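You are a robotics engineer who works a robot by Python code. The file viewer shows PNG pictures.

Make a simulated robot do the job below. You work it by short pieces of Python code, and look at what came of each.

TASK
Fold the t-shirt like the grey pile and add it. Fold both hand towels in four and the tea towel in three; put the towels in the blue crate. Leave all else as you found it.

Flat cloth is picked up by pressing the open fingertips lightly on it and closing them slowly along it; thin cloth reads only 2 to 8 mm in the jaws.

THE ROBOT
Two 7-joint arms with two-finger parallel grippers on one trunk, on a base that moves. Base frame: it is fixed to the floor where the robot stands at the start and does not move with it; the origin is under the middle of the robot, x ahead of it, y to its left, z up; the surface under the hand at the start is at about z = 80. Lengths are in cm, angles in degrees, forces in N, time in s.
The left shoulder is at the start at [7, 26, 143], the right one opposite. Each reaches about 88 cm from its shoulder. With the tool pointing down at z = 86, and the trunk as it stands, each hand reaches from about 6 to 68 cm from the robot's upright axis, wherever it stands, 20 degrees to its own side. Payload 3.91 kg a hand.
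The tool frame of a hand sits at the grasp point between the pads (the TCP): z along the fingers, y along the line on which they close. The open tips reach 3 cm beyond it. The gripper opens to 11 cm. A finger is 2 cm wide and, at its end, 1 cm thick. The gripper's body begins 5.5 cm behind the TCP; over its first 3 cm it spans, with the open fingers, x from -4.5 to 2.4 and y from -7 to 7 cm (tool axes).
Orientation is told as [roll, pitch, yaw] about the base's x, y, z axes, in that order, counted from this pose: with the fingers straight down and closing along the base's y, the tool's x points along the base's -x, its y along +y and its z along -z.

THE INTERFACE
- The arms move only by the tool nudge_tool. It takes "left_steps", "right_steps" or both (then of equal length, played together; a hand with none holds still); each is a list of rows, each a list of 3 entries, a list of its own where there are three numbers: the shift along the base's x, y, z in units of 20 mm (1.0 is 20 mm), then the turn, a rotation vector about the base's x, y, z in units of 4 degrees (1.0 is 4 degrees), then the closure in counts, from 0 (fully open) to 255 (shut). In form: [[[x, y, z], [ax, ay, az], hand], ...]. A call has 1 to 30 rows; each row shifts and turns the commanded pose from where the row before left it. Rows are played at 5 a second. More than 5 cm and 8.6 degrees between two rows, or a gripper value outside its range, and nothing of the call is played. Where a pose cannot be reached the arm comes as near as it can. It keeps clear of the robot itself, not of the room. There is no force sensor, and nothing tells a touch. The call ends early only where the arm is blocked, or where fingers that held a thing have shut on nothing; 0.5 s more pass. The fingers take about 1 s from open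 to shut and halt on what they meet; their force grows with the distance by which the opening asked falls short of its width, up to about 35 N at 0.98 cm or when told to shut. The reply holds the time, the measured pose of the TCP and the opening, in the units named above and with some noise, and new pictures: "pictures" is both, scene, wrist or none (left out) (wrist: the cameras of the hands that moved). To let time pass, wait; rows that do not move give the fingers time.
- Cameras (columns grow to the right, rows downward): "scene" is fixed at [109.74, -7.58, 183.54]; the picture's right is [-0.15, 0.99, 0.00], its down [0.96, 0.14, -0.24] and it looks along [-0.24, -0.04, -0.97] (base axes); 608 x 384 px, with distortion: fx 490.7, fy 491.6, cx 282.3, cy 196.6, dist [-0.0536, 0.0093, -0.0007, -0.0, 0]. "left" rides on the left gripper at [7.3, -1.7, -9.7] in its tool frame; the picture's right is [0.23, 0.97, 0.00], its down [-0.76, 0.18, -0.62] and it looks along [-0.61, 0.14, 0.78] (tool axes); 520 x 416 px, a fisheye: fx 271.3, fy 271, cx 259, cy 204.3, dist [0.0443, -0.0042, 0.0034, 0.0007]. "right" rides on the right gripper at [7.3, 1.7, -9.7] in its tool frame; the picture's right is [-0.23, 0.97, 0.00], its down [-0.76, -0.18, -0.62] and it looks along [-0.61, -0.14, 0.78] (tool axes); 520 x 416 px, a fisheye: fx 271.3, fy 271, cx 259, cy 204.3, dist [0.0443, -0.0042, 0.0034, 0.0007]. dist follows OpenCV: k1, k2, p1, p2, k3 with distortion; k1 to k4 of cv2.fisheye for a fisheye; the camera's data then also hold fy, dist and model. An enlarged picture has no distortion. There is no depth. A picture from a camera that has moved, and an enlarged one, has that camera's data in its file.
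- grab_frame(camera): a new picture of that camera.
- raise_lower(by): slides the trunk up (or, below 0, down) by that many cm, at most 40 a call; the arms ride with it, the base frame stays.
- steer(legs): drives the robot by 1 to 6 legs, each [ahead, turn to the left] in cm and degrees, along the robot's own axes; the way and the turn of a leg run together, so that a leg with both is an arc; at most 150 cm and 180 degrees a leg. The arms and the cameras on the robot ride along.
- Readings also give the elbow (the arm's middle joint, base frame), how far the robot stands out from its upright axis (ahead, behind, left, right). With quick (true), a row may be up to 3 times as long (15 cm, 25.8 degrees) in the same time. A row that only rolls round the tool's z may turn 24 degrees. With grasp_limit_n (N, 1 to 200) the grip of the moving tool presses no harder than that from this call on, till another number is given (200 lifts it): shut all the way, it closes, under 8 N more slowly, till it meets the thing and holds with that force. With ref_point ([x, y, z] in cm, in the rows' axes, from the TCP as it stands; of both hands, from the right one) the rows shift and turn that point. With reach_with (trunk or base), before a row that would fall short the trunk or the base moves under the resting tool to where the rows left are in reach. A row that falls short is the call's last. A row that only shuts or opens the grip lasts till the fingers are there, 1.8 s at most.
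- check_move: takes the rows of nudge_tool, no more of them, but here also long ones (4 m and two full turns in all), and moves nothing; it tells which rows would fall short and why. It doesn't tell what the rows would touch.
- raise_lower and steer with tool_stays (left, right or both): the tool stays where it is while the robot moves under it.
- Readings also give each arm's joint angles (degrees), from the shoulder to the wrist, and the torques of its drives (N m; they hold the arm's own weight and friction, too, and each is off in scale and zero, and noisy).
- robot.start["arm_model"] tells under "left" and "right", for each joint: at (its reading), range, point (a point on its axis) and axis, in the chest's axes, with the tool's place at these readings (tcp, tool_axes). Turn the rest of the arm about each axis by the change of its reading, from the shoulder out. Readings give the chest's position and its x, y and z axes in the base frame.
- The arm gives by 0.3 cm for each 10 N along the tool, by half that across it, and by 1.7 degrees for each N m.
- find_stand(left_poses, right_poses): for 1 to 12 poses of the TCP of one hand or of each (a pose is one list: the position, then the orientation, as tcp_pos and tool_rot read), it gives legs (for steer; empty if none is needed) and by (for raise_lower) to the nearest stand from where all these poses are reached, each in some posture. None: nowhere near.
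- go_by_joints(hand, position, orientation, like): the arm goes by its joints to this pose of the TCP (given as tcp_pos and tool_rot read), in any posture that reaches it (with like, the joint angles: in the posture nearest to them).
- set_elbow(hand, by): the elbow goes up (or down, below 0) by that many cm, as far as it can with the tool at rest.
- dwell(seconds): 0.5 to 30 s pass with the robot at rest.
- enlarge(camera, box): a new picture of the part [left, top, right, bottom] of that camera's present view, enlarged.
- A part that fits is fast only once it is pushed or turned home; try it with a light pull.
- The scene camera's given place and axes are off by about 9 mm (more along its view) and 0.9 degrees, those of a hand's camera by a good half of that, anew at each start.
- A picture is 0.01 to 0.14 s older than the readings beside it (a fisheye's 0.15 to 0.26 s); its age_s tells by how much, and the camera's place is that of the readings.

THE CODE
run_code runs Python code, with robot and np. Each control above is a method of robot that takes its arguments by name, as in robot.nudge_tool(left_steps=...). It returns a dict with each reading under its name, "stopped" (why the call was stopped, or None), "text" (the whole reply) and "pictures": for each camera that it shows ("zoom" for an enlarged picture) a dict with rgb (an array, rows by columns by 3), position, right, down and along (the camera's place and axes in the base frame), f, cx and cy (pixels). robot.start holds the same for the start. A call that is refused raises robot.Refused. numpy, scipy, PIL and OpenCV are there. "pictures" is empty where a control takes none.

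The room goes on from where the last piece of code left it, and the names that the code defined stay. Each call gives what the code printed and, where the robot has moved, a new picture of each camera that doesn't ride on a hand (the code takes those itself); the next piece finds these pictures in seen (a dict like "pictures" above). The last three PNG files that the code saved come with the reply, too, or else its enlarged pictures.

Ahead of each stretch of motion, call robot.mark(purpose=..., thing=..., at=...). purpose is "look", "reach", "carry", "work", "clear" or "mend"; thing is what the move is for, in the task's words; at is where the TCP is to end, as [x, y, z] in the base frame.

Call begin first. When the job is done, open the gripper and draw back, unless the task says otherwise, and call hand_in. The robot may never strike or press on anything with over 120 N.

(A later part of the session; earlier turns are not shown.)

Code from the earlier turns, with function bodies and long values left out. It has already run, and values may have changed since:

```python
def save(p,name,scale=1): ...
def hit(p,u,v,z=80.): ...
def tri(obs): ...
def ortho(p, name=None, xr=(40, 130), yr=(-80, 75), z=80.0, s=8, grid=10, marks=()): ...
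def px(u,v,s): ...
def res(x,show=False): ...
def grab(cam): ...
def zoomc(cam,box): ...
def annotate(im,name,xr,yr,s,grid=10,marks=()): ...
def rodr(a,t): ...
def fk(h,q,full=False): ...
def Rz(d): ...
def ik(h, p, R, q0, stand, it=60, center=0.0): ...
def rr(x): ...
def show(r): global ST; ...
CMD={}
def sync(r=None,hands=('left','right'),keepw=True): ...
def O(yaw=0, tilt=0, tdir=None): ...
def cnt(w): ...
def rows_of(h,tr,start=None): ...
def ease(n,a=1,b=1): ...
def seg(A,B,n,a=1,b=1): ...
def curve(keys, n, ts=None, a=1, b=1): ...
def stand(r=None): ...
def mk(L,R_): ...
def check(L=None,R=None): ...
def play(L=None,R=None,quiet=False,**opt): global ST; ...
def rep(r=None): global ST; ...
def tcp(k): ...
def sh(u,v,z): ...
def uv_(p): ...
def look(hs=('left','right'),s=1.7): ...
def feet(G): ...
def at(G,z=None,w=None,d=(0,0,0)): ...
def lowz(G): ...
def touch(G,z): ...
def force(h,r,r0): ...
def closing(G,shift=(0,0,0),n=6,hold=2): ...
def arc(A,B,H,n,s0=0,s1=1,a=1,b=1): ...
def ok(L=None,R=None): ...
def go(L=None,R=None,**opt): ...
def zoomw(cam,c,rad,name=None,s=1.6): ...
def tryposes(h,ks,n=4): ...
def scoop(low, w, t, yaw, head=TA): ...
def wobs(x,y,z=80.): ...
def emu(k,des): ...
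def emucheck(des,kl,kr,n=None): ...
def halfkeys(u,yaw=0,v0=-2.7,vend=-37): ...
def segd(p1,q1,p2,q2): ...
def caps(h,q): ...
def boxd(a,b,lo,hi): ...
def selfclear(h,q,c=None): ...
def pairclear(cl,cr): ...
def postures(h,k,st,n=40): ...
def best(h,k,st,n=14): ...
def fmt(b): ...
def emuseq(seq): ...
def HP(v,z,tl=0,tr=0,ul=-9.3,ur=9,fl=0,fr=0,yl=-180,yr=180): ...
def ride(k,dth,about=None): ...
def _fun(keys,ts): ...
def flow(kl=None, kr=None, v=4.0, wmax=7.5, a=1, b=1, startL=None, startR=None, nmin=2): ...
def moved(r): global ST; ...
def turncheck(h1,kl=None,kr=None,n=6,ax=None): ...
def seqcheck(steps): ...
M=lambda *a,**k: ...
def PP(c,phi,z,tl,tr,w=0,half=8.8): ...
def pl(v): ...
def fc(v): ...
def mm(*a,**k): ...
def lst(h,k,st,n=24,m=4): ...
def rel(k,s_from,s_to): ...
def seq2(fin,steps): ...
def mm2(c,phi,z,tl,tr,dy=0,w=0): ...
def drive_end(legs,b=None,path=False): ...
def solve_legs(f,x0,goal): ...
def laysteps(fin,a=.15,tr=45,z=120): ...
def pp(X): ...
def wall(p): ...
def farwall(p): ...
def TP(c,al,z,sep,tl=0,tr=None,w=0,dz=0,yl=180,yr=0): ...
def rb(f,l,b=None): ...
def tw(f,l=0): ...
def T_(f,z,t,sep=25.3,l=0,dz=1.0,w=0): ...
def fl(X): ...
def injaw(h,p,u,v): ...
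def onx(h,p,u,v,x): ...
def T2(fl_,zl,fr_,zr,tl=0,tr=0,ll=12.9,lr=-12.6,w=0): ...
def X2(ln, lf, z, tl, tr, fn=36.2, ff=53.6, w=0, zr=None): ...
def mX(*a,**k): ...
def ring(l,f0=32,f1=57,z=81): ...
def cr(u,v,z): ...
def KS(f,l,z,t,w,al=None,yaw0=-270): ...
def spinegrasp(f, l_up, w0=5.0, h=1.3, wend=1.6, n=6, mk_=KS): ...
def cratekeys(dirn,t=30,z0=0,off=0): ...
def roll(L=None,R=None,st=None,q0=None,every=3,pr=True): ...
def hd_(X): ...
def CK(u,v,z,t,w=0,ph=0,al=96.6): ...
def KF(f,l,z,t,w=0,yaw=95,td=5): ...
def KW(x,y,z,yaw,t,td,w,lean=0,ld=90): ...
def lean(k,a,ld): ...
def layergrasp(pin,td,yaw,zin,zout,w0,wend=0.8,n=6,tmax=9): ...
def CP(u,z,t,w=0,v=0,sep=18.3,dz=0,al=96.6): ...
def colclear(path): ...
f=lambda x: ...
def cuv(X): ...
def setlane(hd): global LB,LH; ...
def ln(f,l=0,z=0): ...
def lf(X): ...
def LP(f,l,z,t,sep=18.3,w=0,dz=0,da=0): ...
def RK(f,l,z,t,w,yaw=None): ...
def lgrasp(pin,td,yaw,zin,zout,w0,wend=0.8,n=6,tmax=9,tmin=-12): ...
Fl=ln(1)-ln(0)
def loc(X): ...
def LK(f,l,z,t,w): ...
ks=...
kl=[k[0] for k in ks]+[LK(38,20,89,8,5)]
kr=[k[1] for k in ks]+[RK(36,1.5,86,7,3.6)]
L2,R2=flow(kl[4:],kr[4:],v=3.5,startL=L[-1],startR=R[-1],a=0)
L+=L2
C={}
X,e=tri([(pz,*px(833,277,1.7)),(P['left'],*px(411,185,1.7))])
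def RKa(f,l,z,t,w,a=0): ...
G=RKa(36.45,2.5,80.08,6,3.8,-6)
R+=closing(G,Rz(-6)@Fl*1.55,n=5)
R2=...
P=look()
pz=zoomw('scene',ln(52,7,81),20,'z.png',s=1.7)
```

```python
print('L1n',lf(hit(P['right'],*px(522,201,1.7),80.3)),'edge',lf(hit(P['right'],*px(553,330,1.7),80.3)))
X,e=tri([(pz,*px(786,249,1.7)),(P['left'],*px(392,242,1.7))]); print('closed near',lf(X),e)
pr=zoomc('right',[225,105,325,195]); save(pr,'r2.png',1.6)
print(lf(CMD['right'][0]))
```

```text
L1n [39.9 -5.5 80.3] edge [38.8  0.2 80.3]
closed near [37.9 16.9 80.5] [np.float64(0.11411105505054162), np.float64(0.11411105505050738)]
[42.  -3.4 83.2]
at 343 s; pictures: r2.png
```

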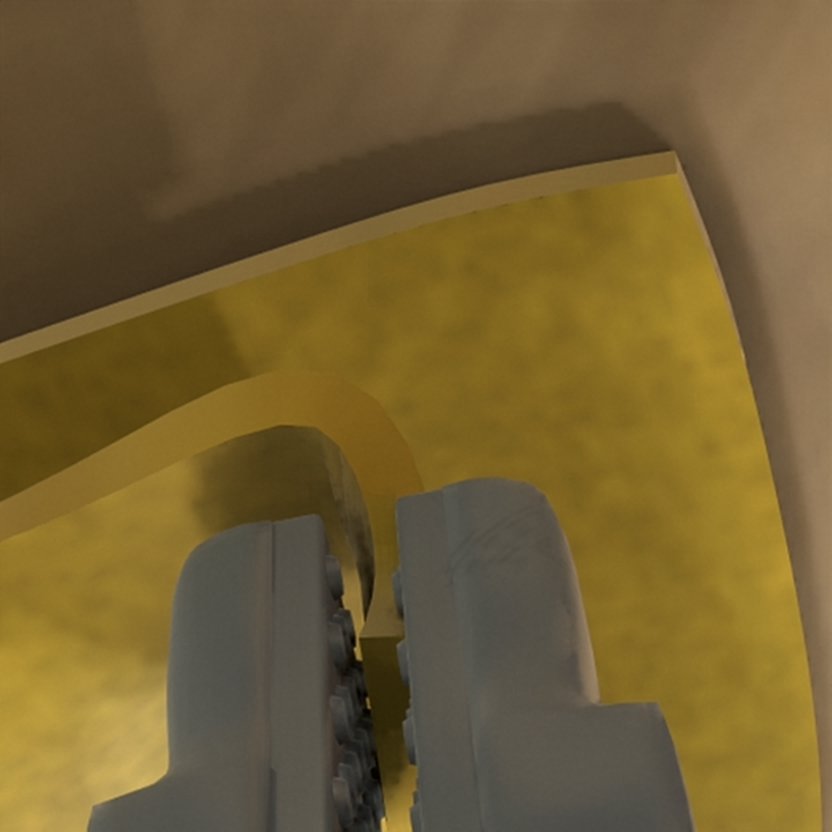

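```python
GRn=RKa(41.55,-3.2,80.1,6.5,5.4,8); GLn=(ln(40.0,14.5,80.1),O(LH+270+2,6.5,LH+2),5.4)
_,R=flow(None,[RKa(41.2,-4.0,81.5,6,0,8)],v=1.4)
_,R2=flow(None,[RKa(40.1,-4.0,81.9,6,2.8,8),RKa(39.9,-3.8,83.2,6.5,4.2,8),at(GRn,84.2)],v=1.4,startR=R[-1]); R+=R2
L,_=flow([at(GLn,84.0)],None,v=1.2)
r=go(L,R)
P=look()
pr=zoomc('right',[190,90,350,210]); save(pr,'r2.png',1.6)
```

```text
t 345.6 stopped None base [52.98, 17.84, -19.9] chest z 128.18
  left tip [95.43 17.73 84.  ] err [-0.09 -0.13 -0.  ] rot [6.5, -0.2, -107.9] w 5.26 
      q [86.9, 16.3, -122.0, 119.4, -63.2, -24.5, 101.9] elb [105.5, 34.9, 124.6] tq [28.04, 0.14, 8.84, 1.83, -0.01, -0.29, -0.07]
  right tip [90.96  0.66 84.24] err [ 0.01 -0.03  0.04] rot [-6.5, -0.1, 78.1] w 5.47 
      q [87.6, -0.3, -119.8, 106.0, -62.5, -16.7, 96.6] elb [86.8, -19.2, 125.1] tq [21.59, 0.41, 6.49, 0.72, 0.12, -0.1, 0.08]
at 346 s; pictures: scene, l.png, r.png, r2.png
```

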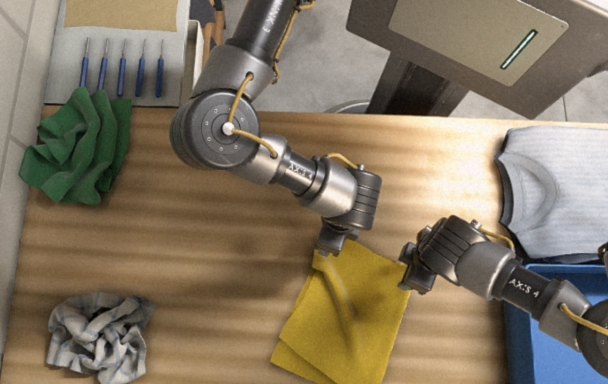

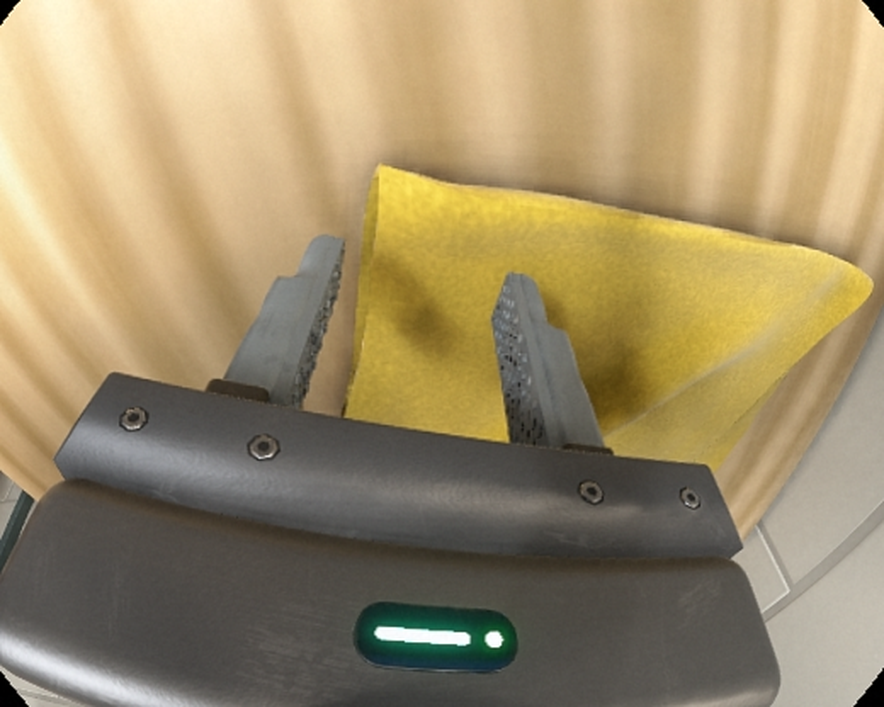

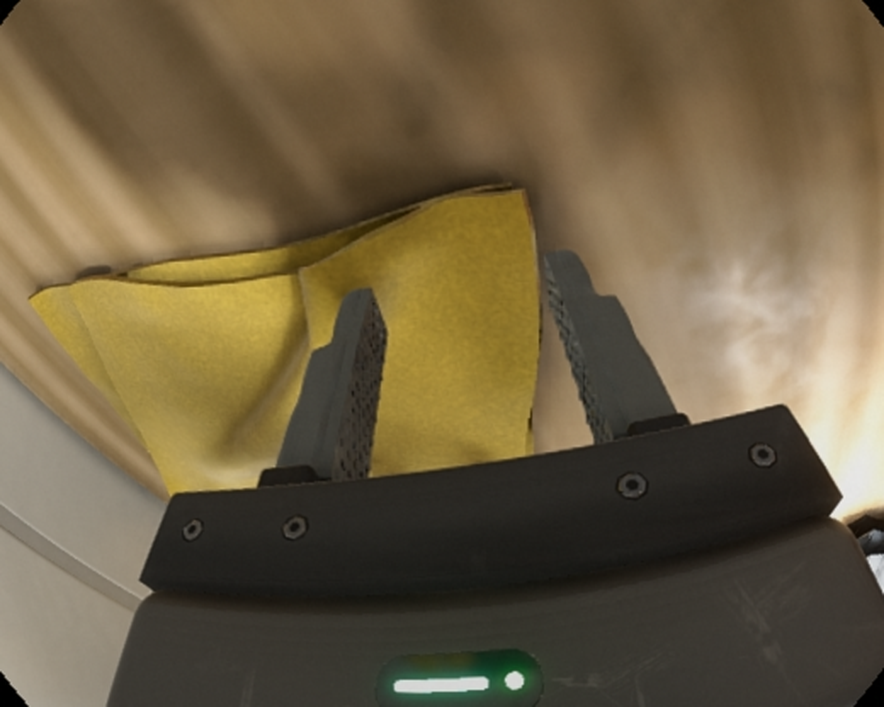

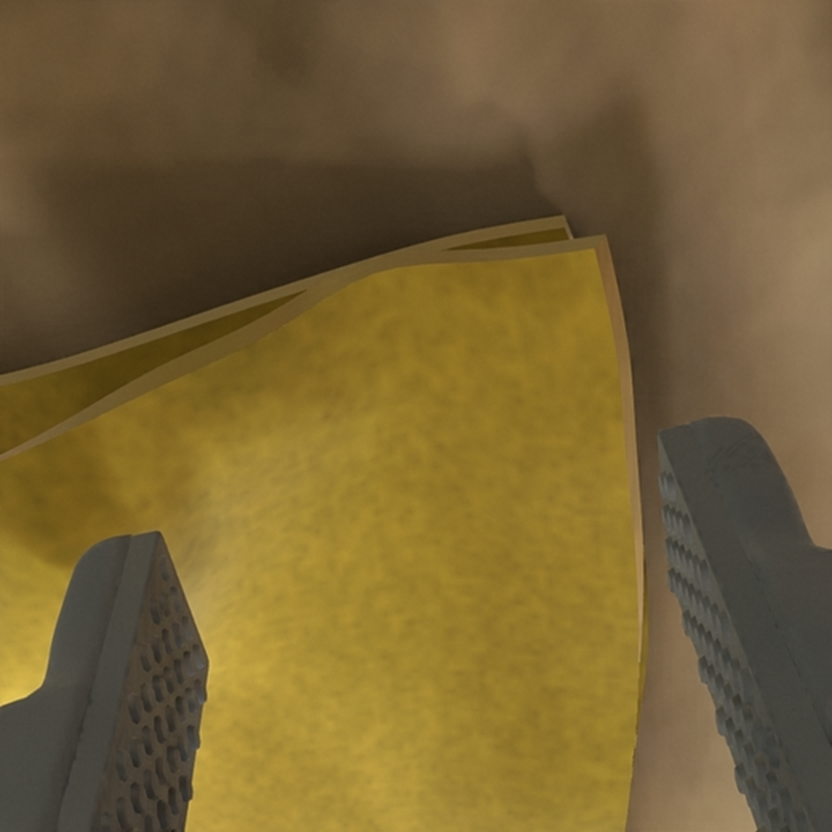

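```python
print('R edge',lf(hit(P['right'],*px(535,260,1.7),80.7)),lf(hit(P['right'],*px(524,190,1.7),80.8)),'feet',[lf(x)[:2].tolist() for x in feet(GRn)[::2]])
print('L edge',lf(hit(P['left'],*px(366,230,1.7),80.3)),lf(hit(P['left'],*px(380,165,1.7),80.6)),'feet',[lf(x)[:2].tolist() for x in feet(GLn)[::2]])
```

```text
R edge [39.1 -2.6 80.7] [39.5 -5.5 80.8] feet [[44.1, -1.9], [38.8, -2.6], [44.3, -3.8], [39.0, -4.5]]
L edge [38.1 14.1 80.3] [38.1 16.9 80.6] feet [[37.4, 13.5], [42.7, 13.6], [37.3, 15.4], [42.6, 15.5]]
at 346 s; pictures: none, as the robot has not moved
```

```python
GRn=at(GRn,d=-Fl*0.2); GLn=at(GLn,d=Fl*0.1)
L,R=flow([GLn],[GRn],v=2)
L+=closing(GLn,Rz(2)@Fl*2.1,n=7); R+=closing(GRn,Rz(8)@Fl*2.1,n=7)
robot.mark(purpose='reach',thing='yellow hand towel',at=list(map(float,tcp(R[-1]))))
r=go(L,R)
P=look()
pr=zoomc('right',[215,100,335,210]); save(pr,'r2.png',1.6)
```

```text
t 348.3 stopped None base [52.97, 17.84, -19.9] chest z 128.19
  left tip [97.29 17.08 80.5 ] err [-0.32 -0.1   0.4 ] rot [6.6, -0.3, -108.0] w 0.89 
      q [83.3, 16.5, -123.5, 110.9, -58.4, -24.5, 93.1] elb [105.2, 35.2, 122.2] tq [25.48, 1.4, 5.71, -0.36, -0.1, -0.59, -0.07]
  right tip [92.57  0.47 80.61] err [-0.24  0.15  0.51] rot [-6.7, 0.0, 78.2] w 0.86 
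      q [83.8, -1.2, -122.5, 97.8, -58.6, -17.0, 89.9] elb [86.7, -18.6, 122.4] tq [19.65, 1.68, 4.91, 0.3, 0.14, -0.44, -0.02]
at 348 s; pictures: scene, l.png, r.png, r2.png
```

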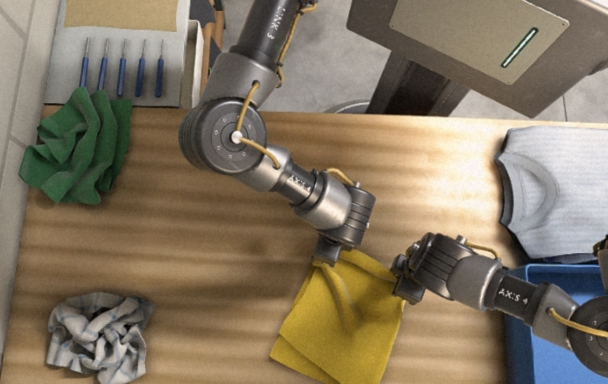

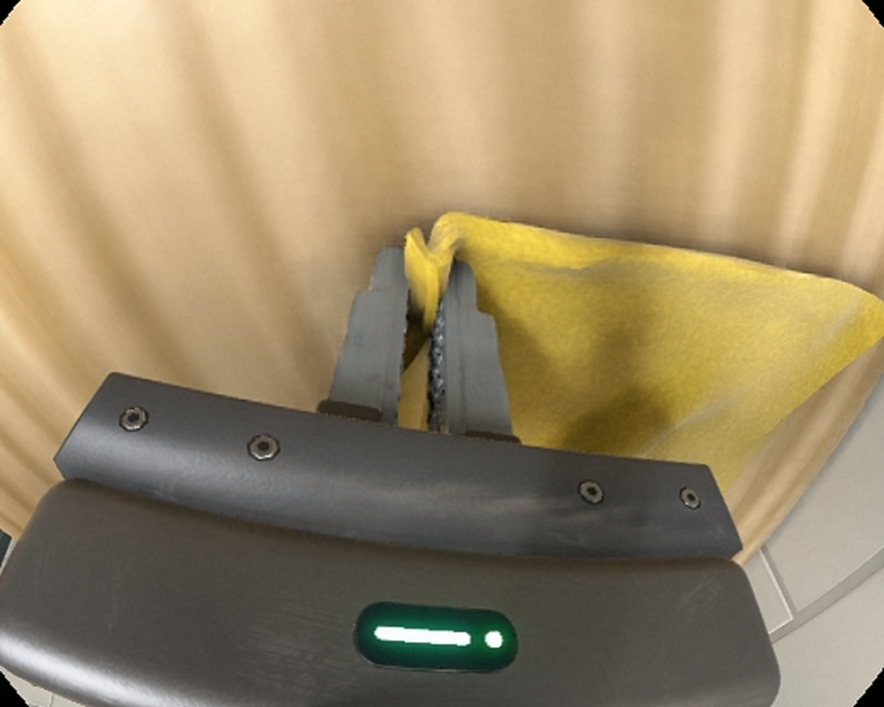

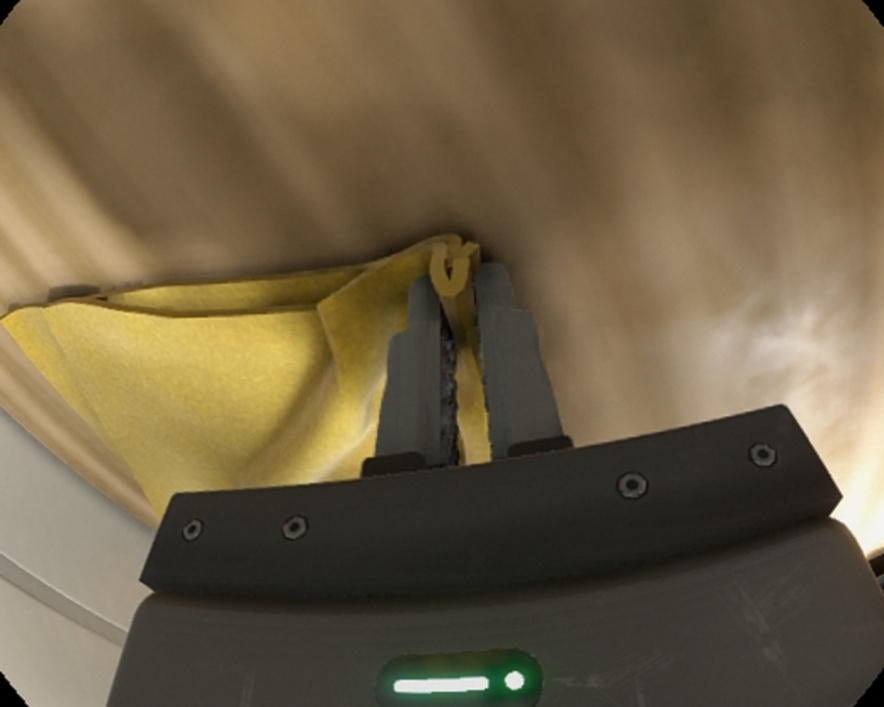

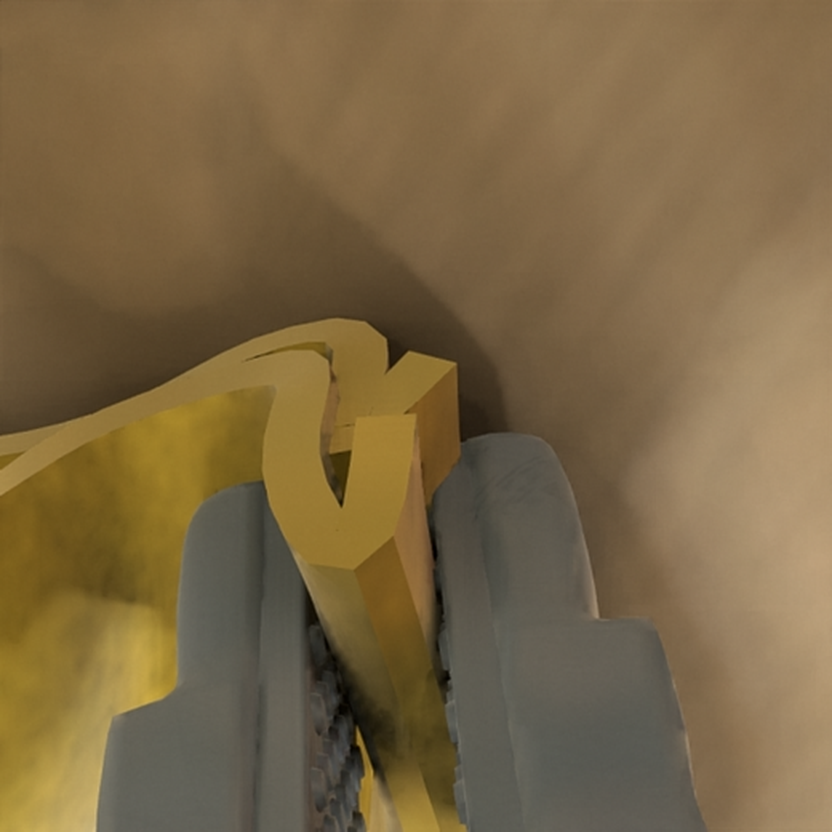

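```python
print(np.linalg.norm(CMD['left'][0]-CMD['right'][0]))
SEP=17.4
ks=[LP(45,5.8,86,8,SEP,da=4),LP(51,6,98,14,SEP,da=2),LP(56,7,110,23,SEP,da=-6),LP(58,8,121,30,SEP,da=-14)]
L,R=flow([k[0] for k in ks],[k[1] for k in ks],v=3)
q=roll(L,R,pr=False)
robot.mark(purpose='carry',thing='yellow hand towel to the blue crate',at=list(map(float,tcp(L[-1]))))
r=go(L,R)
P=look()
pz=zoomw('scene',ln(58,2,95),14,'z.png',s=1.6)
```

```text
17.524303771088526
worst pair 2.8 wall 46.7
t 352.2 stopped None base [52.98, 17.84, -19.9] chest z 128.16
  left tip [115.04  12.74 121.07] err [-0.04 -0.11  0.07] rot [29.9, -0.2, -124.0] w 0.82 
      q [126.4, 28.0, -107.8, 106.3, -67.5, 3.7, 65.7] elb [100.1, 44.4, 148.1] tq [29.01, -2.78, 11.1, -2.51, 0.47, -0.75, -0.05]
  right tip [105.39  -1.58 121.09] err [0.01 0.02 0.09] rot [-29.9, 0.1, 56.1] w 0.74 
      q [134.8, -7.4, -114.3, 93.8, -69.9, 15.0, 111.6] elb [78.6, -11.1, 153.4] tq [20.4, 7.61, 4.82, -3.42, -0.32, -0.52, 0.14]
at 353 s; pictures: scene, l.png, r.png, z.png
```

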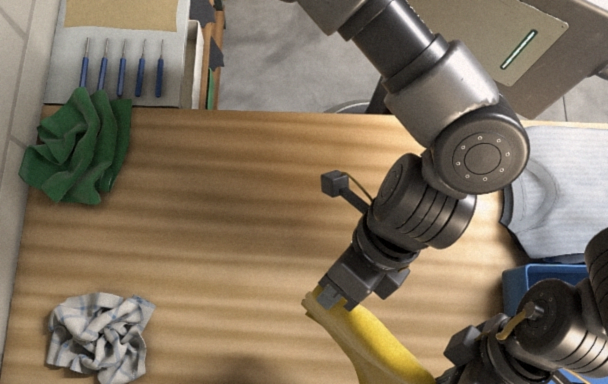

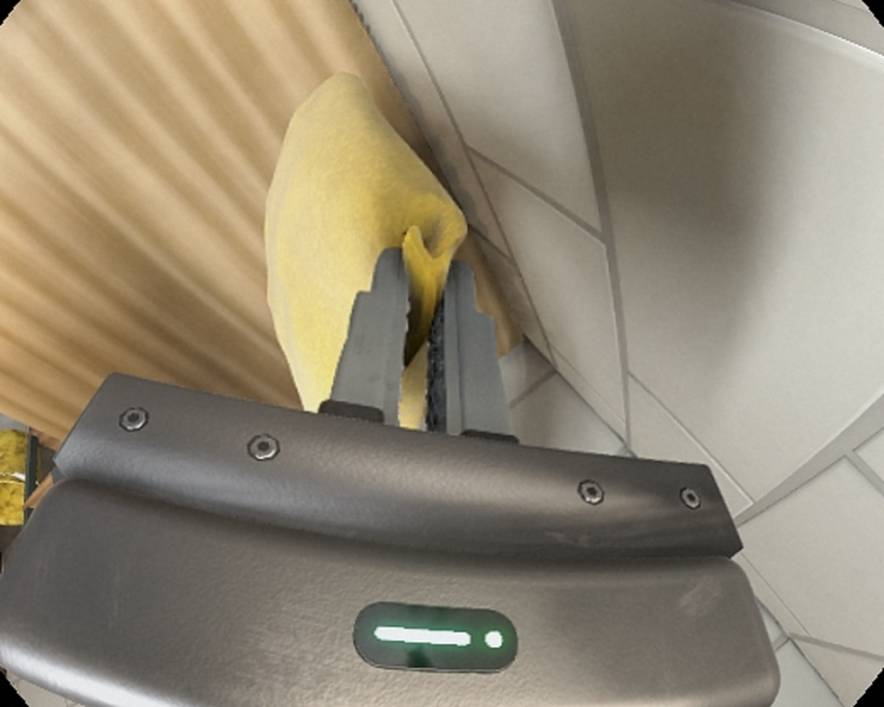

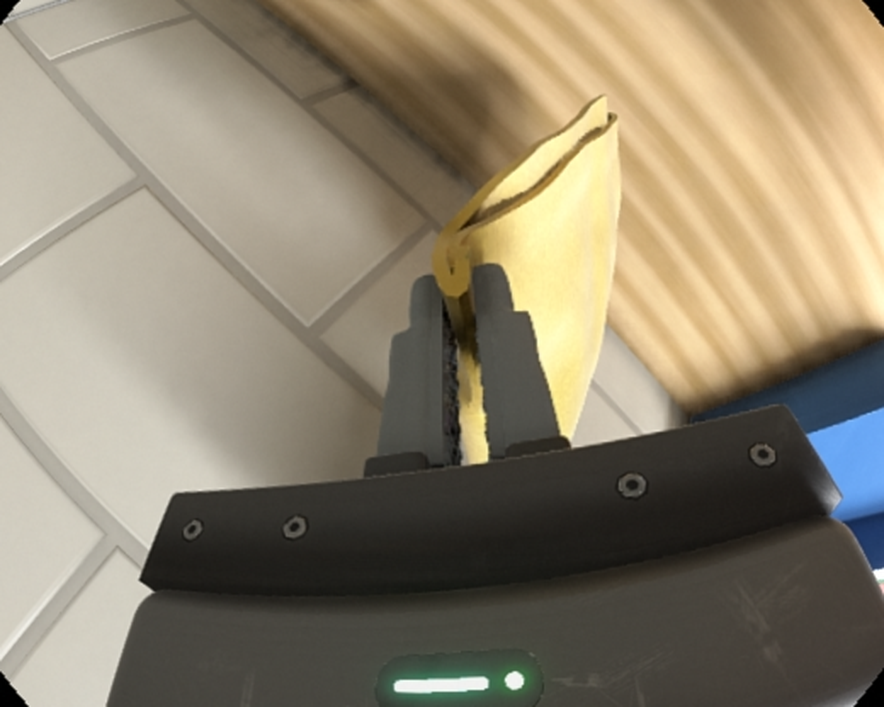

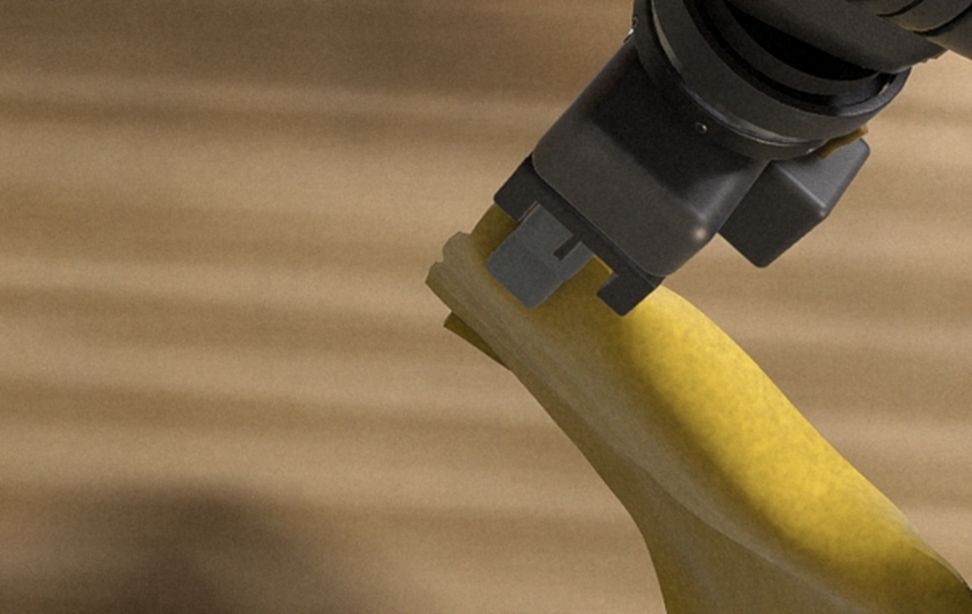

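```python
e_=CMD['left'][0]-CMD['right'][0]; e_/=np.linalg.norm(e_); n_=np.array([e_[1],-e_[0],0])
for a,b in [((604,96),(426,279)),((617,115),(443,323))]:
    X,e=tri([(P['right'],*px(*a,1.7)),(pz,*px(*b,1.6))]); print(loc(X),np.round(e,2))
print(loc(hit(P['left'],*px(342,72,1.7),96)))
```

```text
[  0.9  -1.7 -24.7] [0.21 0.21]
[  1.3   0.5 -29.5] [0.59 0.59]
[  5.5  20.4 -25. ]
at 353 s; pictures: none, as the robot has not moved
```

```python
pr=zoomc('right',[230,110,310,195]); save(pr,'r2.png',1.6)
pr3=zoomc('right',[320,40,390,110]); save(pr3,'r3.png',1.4)
```

```text
at 354 s; pictures: r2.png, r3.png
```

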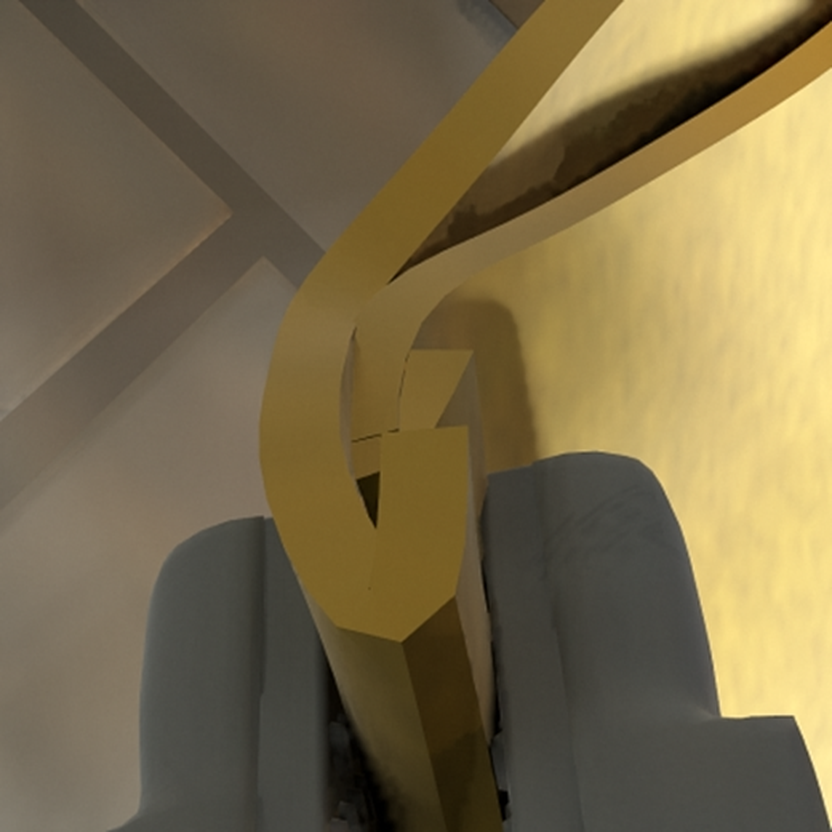

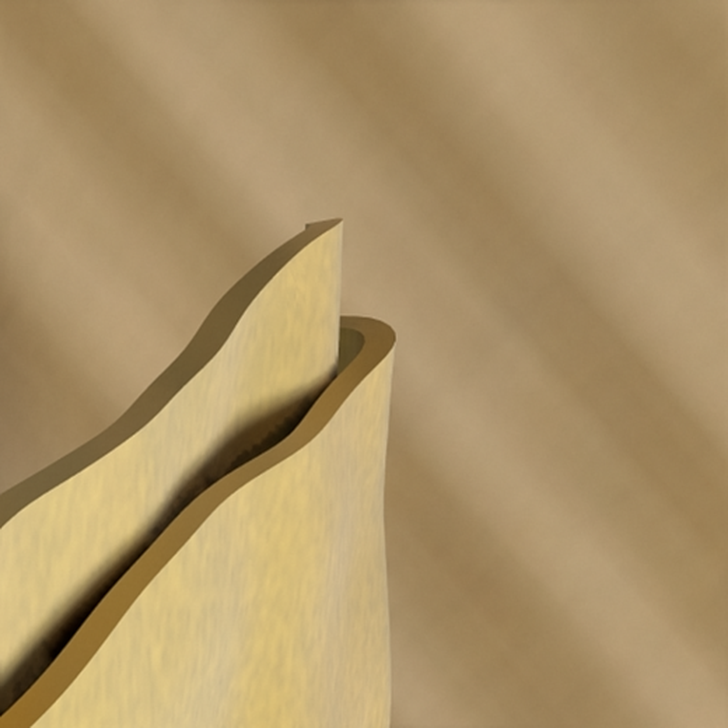

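```python
r=moved(robot.steer(legs=[[0,52]]))
def CP(u,z,t,w=0,v=0,sep=None,dz=0,al=96.6): return TP(cr(u,v,0),al,z,sep or SEP,t,t,w,dz)
print(cuv(CMD['left'][0]),cuv(CMD['right'][0]))
ks=[CP(-5.5,118.5,28,al=100,v=-0.5),CP(-4,109.5,25)]
L,R=flow([k[0] for k in ks],[k[1] for k in ks],v=2.2)
r=go(L,R)
P=look()
pz=zoomw('scene',cr(0,-8,84),14,'z.png',s=1.7)
```

```text
t 356.7 stopped None base [52.72, 17.9, 32.8] chest z 128.17
  left tip [ 94.73  64.12 121.03] err [0. 0. 0.] rot [30.0, 0.1, -71.6] w 0.82 
      q [126.4, 27.9, -107.8, 106.4, -67.6, 3.4, 65.8] elb [60.5, 71.6, 148.1] tq [28.0, -2.4, 10.65, -2.88, 0.31, -0.62, 0.08]
  right tip [100.22  47.61 121.12] err [0. 0. 0.] rot [-29.9, -0.1, 108.6] w 0.74 
      q [134.7, -7.1, -114.1, 94.1, -69.9, 14.8, 111.7] elb [91.5, 20.6, 153.5] tq [19.65, 6.7, 5.24, -3.75, -0.24, -0.51, -0.06]
[-10.   7. 121.] [ -6.5 -10.  121.1]
t 359.3 stopped None base [52.72, 17.9, 32.8] chest z 128.22
  left tip [100.51  66.51 109.47] err [-0.02  0.02 -0.03] rot [25.2, -0.3, -83.2] w 0.82 
      q [112.0, 24.2, -113.4, 89.8, -56.3, 3.7, 42.4] elb [65.9, 72.4, 140.4] tq [34.21, -0.44, 11.11, -1.84, 0.51, -0.44, -0.04]
  right tip [102.5   49.23 109.52] err [-0.03  0.03  0.02] rot [-25.0, 0.2, 96.7] w 0.74 
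      q [120.4, -12.8, -121.2, 83.3, -68.9, 12.2, 118.6] elb [93.7, 26.1, 145.2] tq [23.39, 6.24, 5.67, -2.74, -0.35, -0.24, 0.13]
at 360 s; pictures: scene, l.png, r.png, z.png
```

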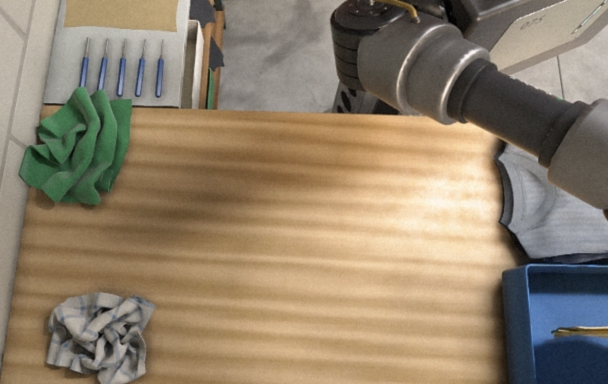

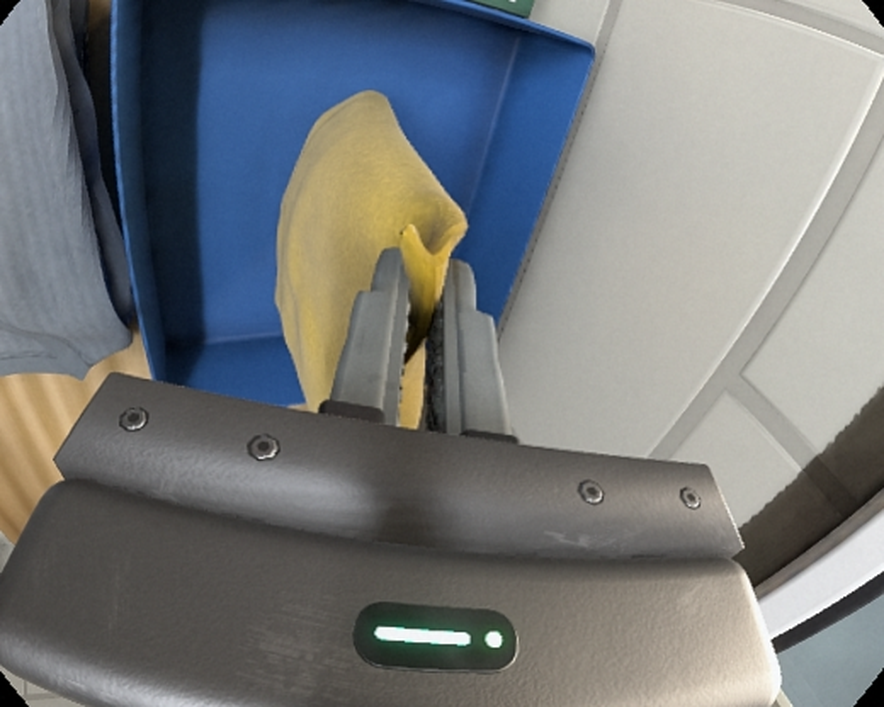

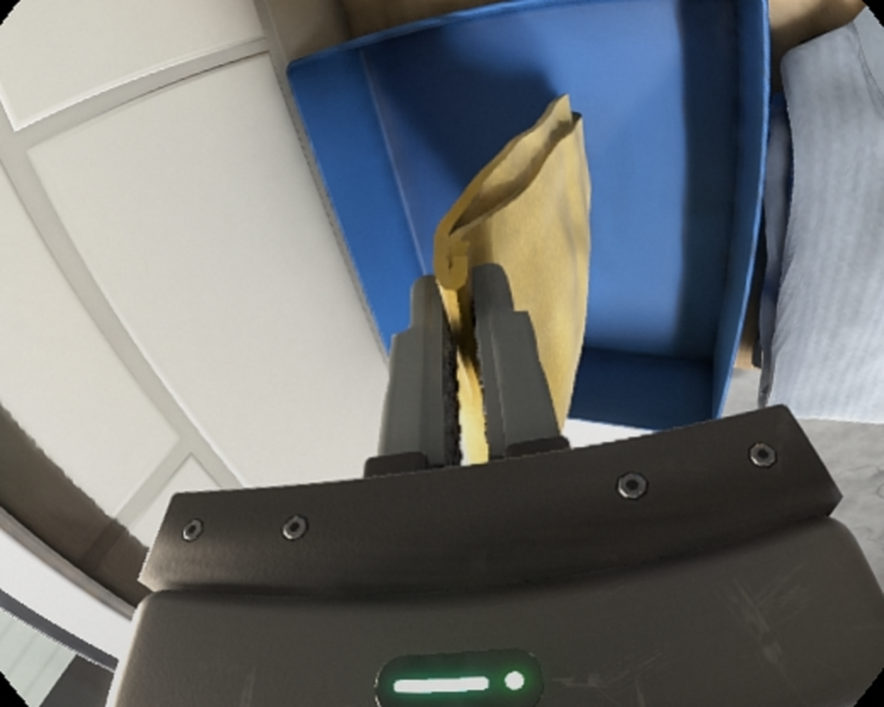

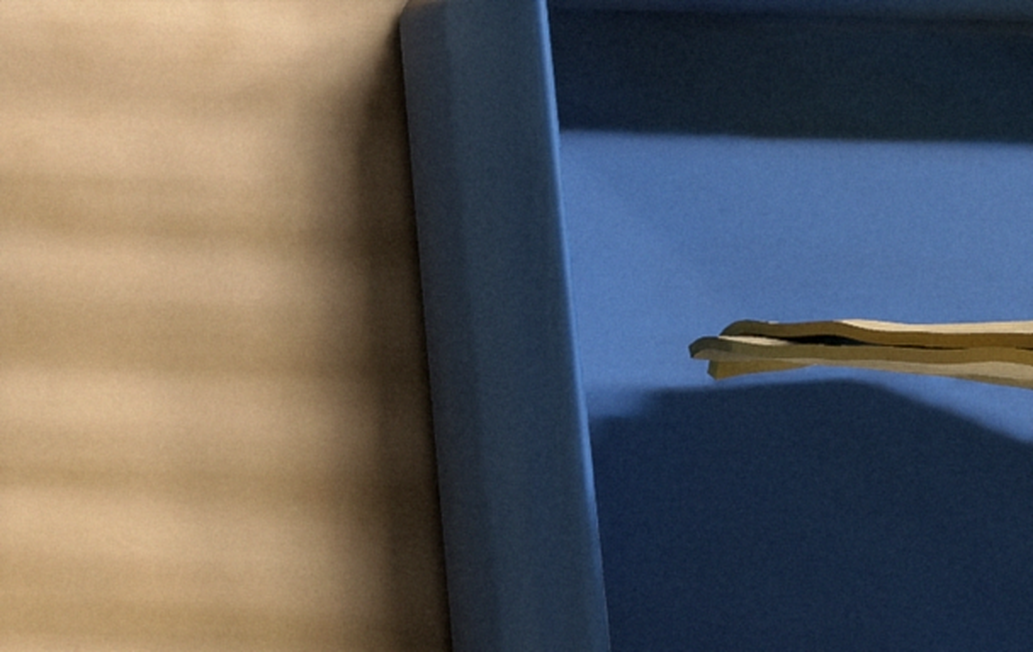

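```python
ks=[CP(-2.3,106,25),CP(1.2,103.6,27),CP(7,98.5,30),CP(13,92.5,32)]
L,R=flow([k[0] for k in ks],[k[1] for k in ks],v=2.2)
robot.mark(purpose='work',thing='yellow hand towel (fold in four, in the blue crate)',at=list(map(float,tcp(L[-1]))))
r=go(L,R)
P=look()
pz=zoomw('scene',cr(4,-8,82),12,'z.png',s=1.7)
```

```text
t 363.3 stopped None base [52.72, 17.9, 32.8] chest z 128.16
  left tip [117.39  68.41  92.51] err [-0.02 -0.03  0.01] rot [32.2, -0.2, -83.6] w 0.82 
      q [83.0, -7.3, -127.7, 17.4, -34.5, 23.4, 23.8] elb [79.4, 57.1, 121.7] tq [40.45, -0.58, 3.31, -3.02, 0.98, -0.49, -0.04]
  right tip [119.38  51.19  92.45] err [-0.04  0.04 -0.05] rot [-32.2, 0.1, 96.8] w 0.74 
      q [86.9, -12.1, -118.9, 36.1, -63.7, -11.1, 78.9] elb [97.4, 28.0, 124.7] tq [29.45, 0.48, 3.99, -1.7, 0.26, -0.42, 0.07]
at 363 s; pictures: scene, l.png, r.png, z.png
```

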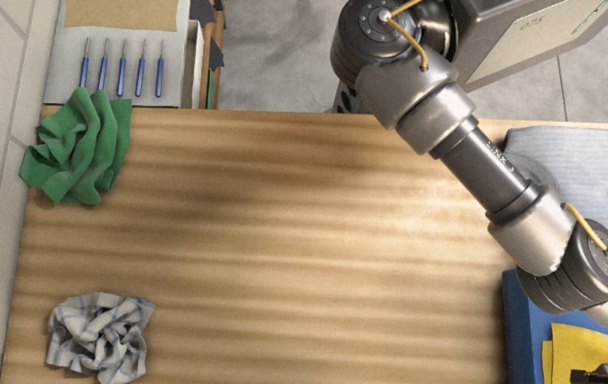

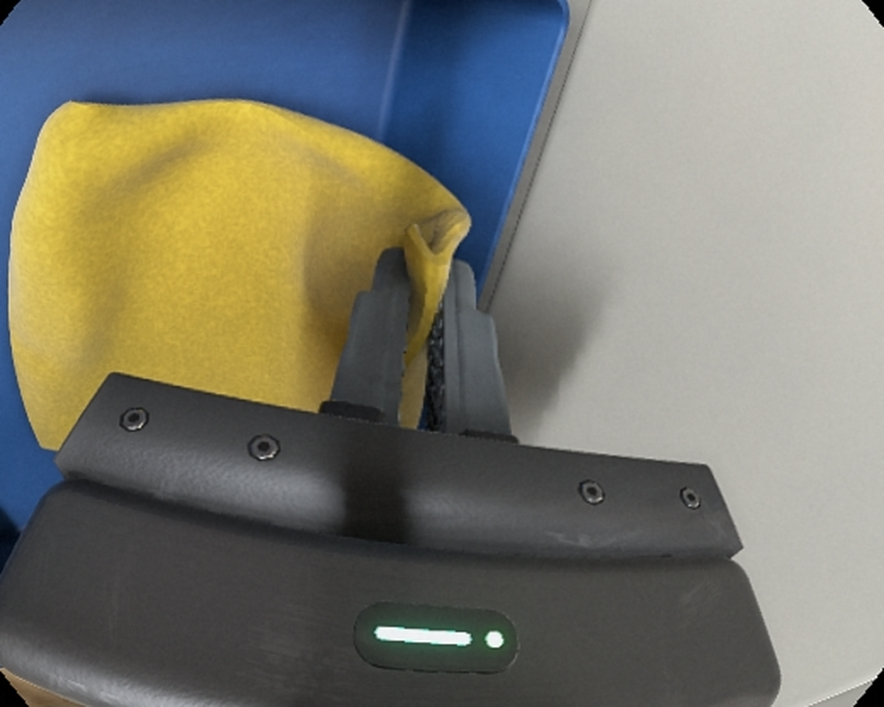

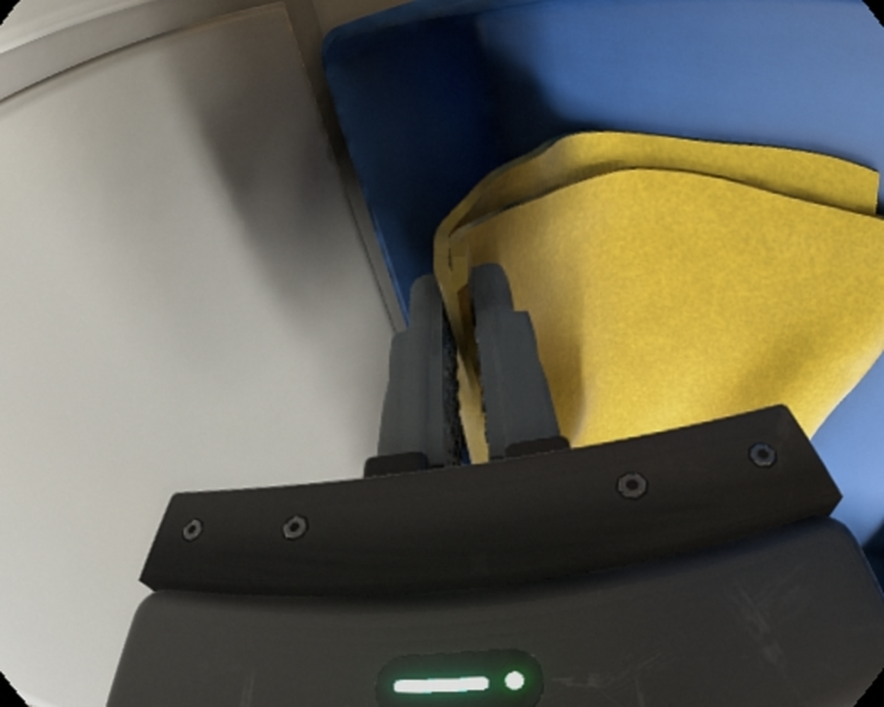

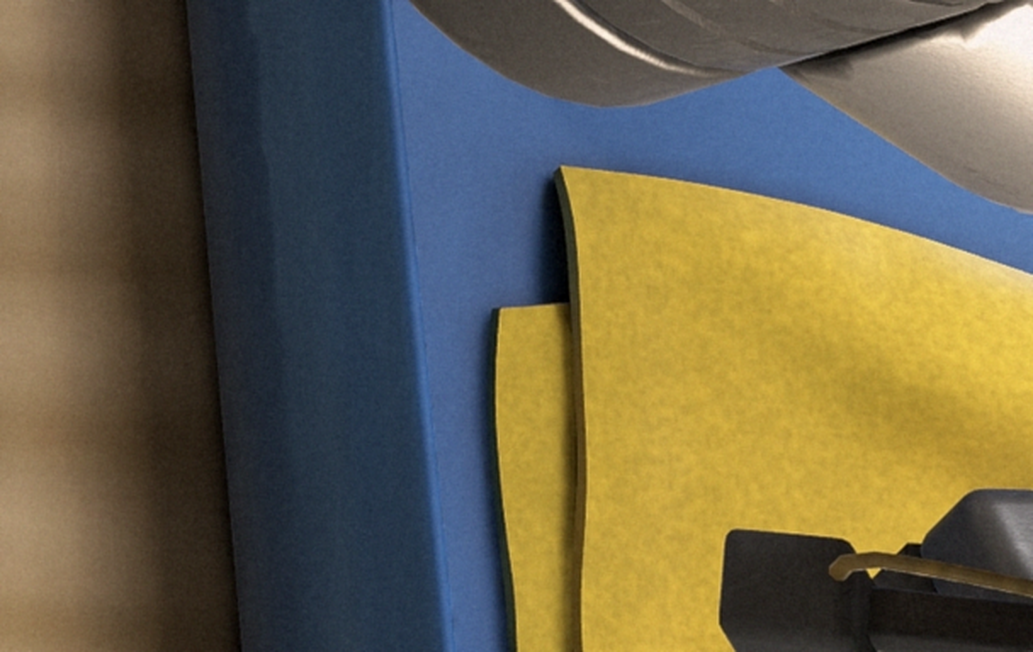

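```python
print('L1 corner',cuv(hit(pz,*px(563,167,1.7),81.0)),cuv(hit(pz,*px(563,167,1.7),81.6)))
X,e=tri([(P['right'],*px(879,173,1.7)),(pz,*px(498,309,1.7))]); print('L2 corner',cuv(X),e)
for uv in [(70,101),(10,290),(42,448)]: print('left',cuv(hit(P['left'],*px(*uv,1.7),81.0)))
for uv in [(800,215),(1030,272)]: print('edge',cuv(hit(pz,*px(*uv,1.7),81.0)))
print(cuv(hit(P['left'],*px(250,99,1.7),81.0)),cuv(hit(P['right'],*px(640,168,1.7),81.0)),cuv(hit(P['right'],*px(600,131,1.7),80.6)))
pr=zoomc('right',[230,110,310,195]); save(pr,'r2.png',1.4)
```

```text
L1 corner [-5.4 -8.3 81. ] [-5.4 -8.6 81.6]
L2 corner [-1.6 -9.8 79.8] [np.float64(0.022350963645669943), np.float64(0.022350963645677867)]
left [ 1.7 12.3 81. ]
left [-2.7  3.8 81. ]
left [-4.8 -7.6 81. ]
edge [-4.4 -1.9 81. ]
edge [-3.1  4.1 81. ]
[ 9.7 11.9 81. ] [ 9.6 -9.2 81. ] [ 11.6 -10.8  80.6]
at 363 s; pictures: r2.png
```

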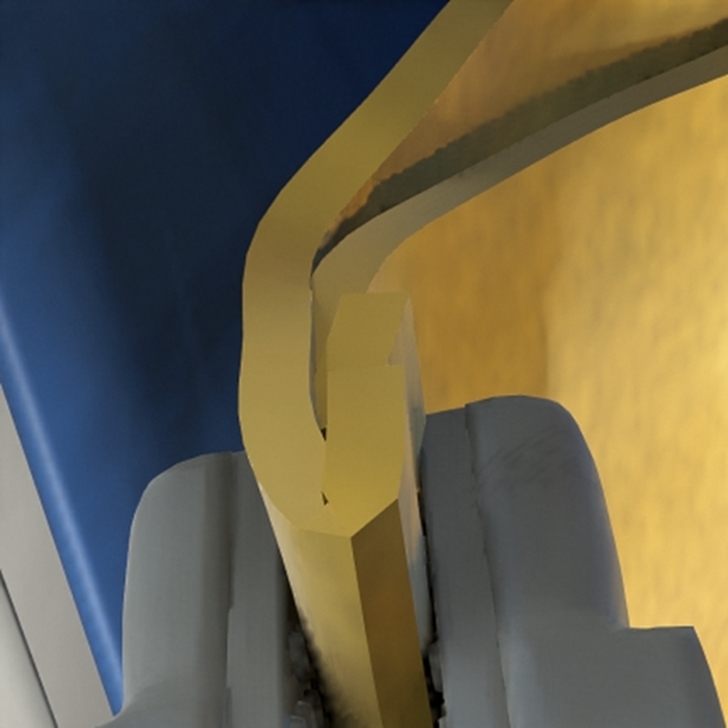

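```python
pl_=zoomc('left',[0,30,170,200]); save(pl_,'l2.png',1.8)
ortho(P['left'],'o.png',xr=(96,124),yr=(46,78),z=81,s=28,grid=5)
```

```text
at 363 s; pictures: l2.png, o.png
```

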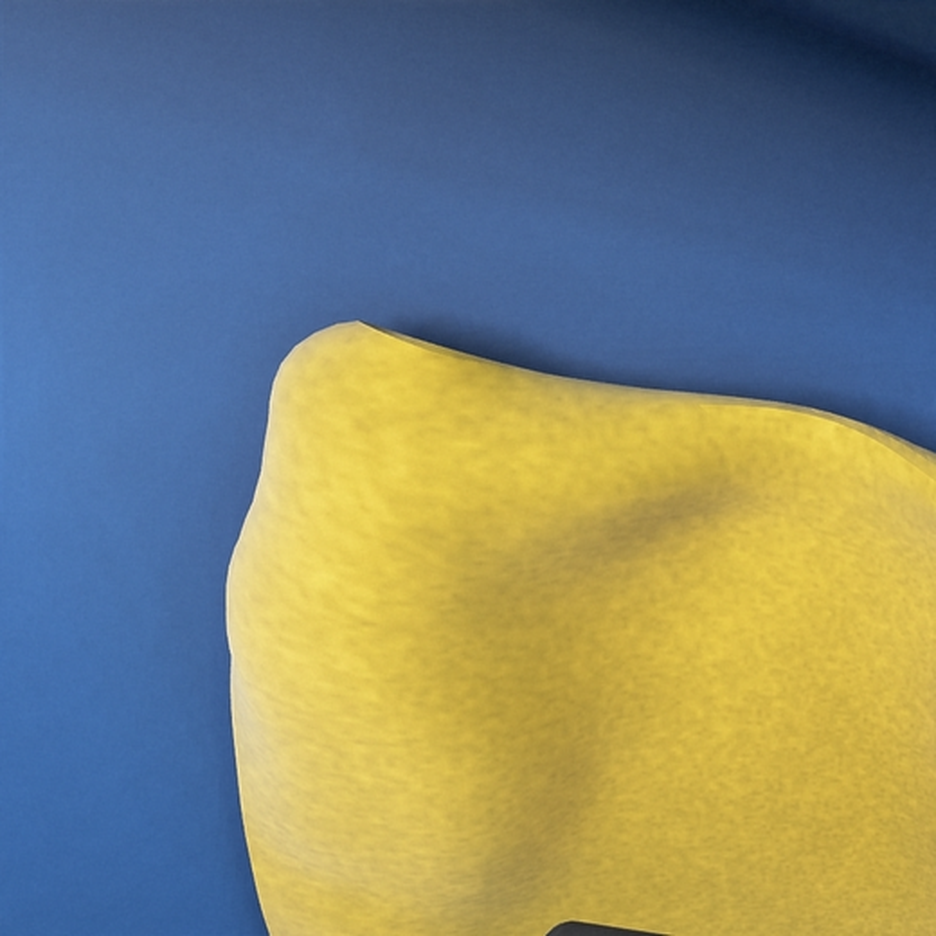

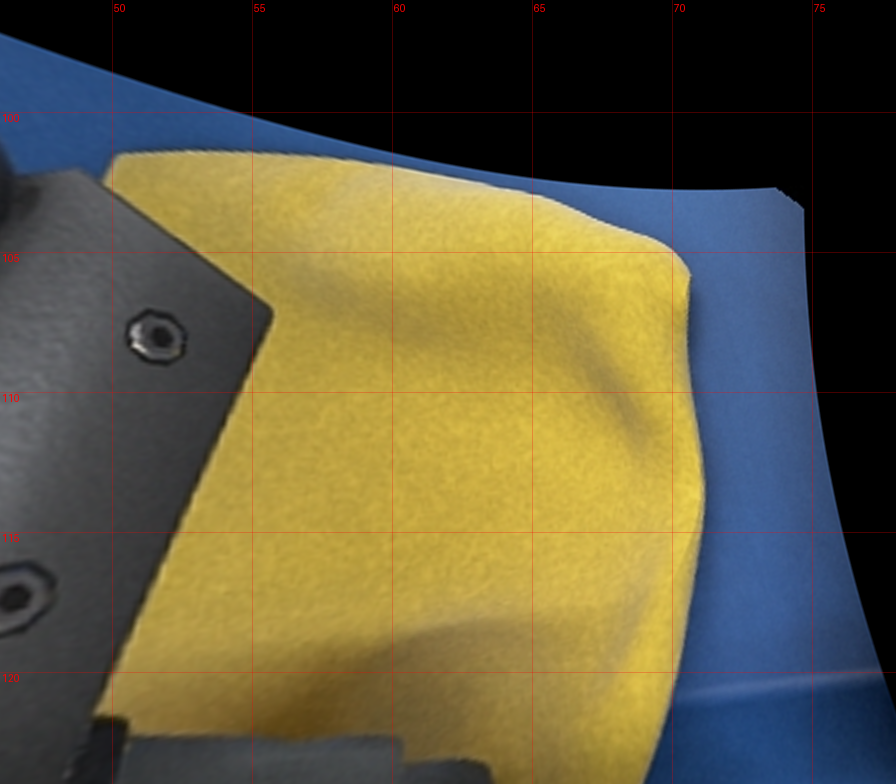

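```python
ks=[CP(7.5,98.5,26),CP(3,105,18),CP(2.5,110.5,12)]
L,R=flow([k[0] for k in ks],[k[1] for k in ks],v=2.6)
robot.mark(purpose='mend',thing='yellow hand towel (edge rolled under)',at=list(map(float,tcp(L[-1]))))
r=go(L,R)
P=look()
pz=zoomw('scene',cr(2,-8,84),12,'z.png',s=1.7)
```

```text
t 366.6 stopped None base [52.72, 17.9, 32.8] chest z 128.21
  left tip [106.91  67.27 110.53] err [-0.07  0.04  0.03] rot [12.2, 0.0, -83.5] w 0.79 
      q [107.9, 0.3, -120.0, 41.0, -70.6, 30.8, 19.1] elb [76.7, 60.9, 138.4] tq [38.81, 2.16, 5.8, -2.71, 0.22, -0.3, 0.0]
  right tip [108.93  50.   110.48] err [-0.06  0.05 -0.02] rot [-12.1, 0.1, 96.6] w 0.72 
      q [113.4, -10.2, -120.3, 56.6, -74.3, 25.7, 91.5] elb [96.5, 25.9, 141.4] tq [25.85, 4.46, 4.85, -2.86, -0.03, -0.12, 0.09]
at 368 s; pictures: scene, l.png, r.png, z.png
```

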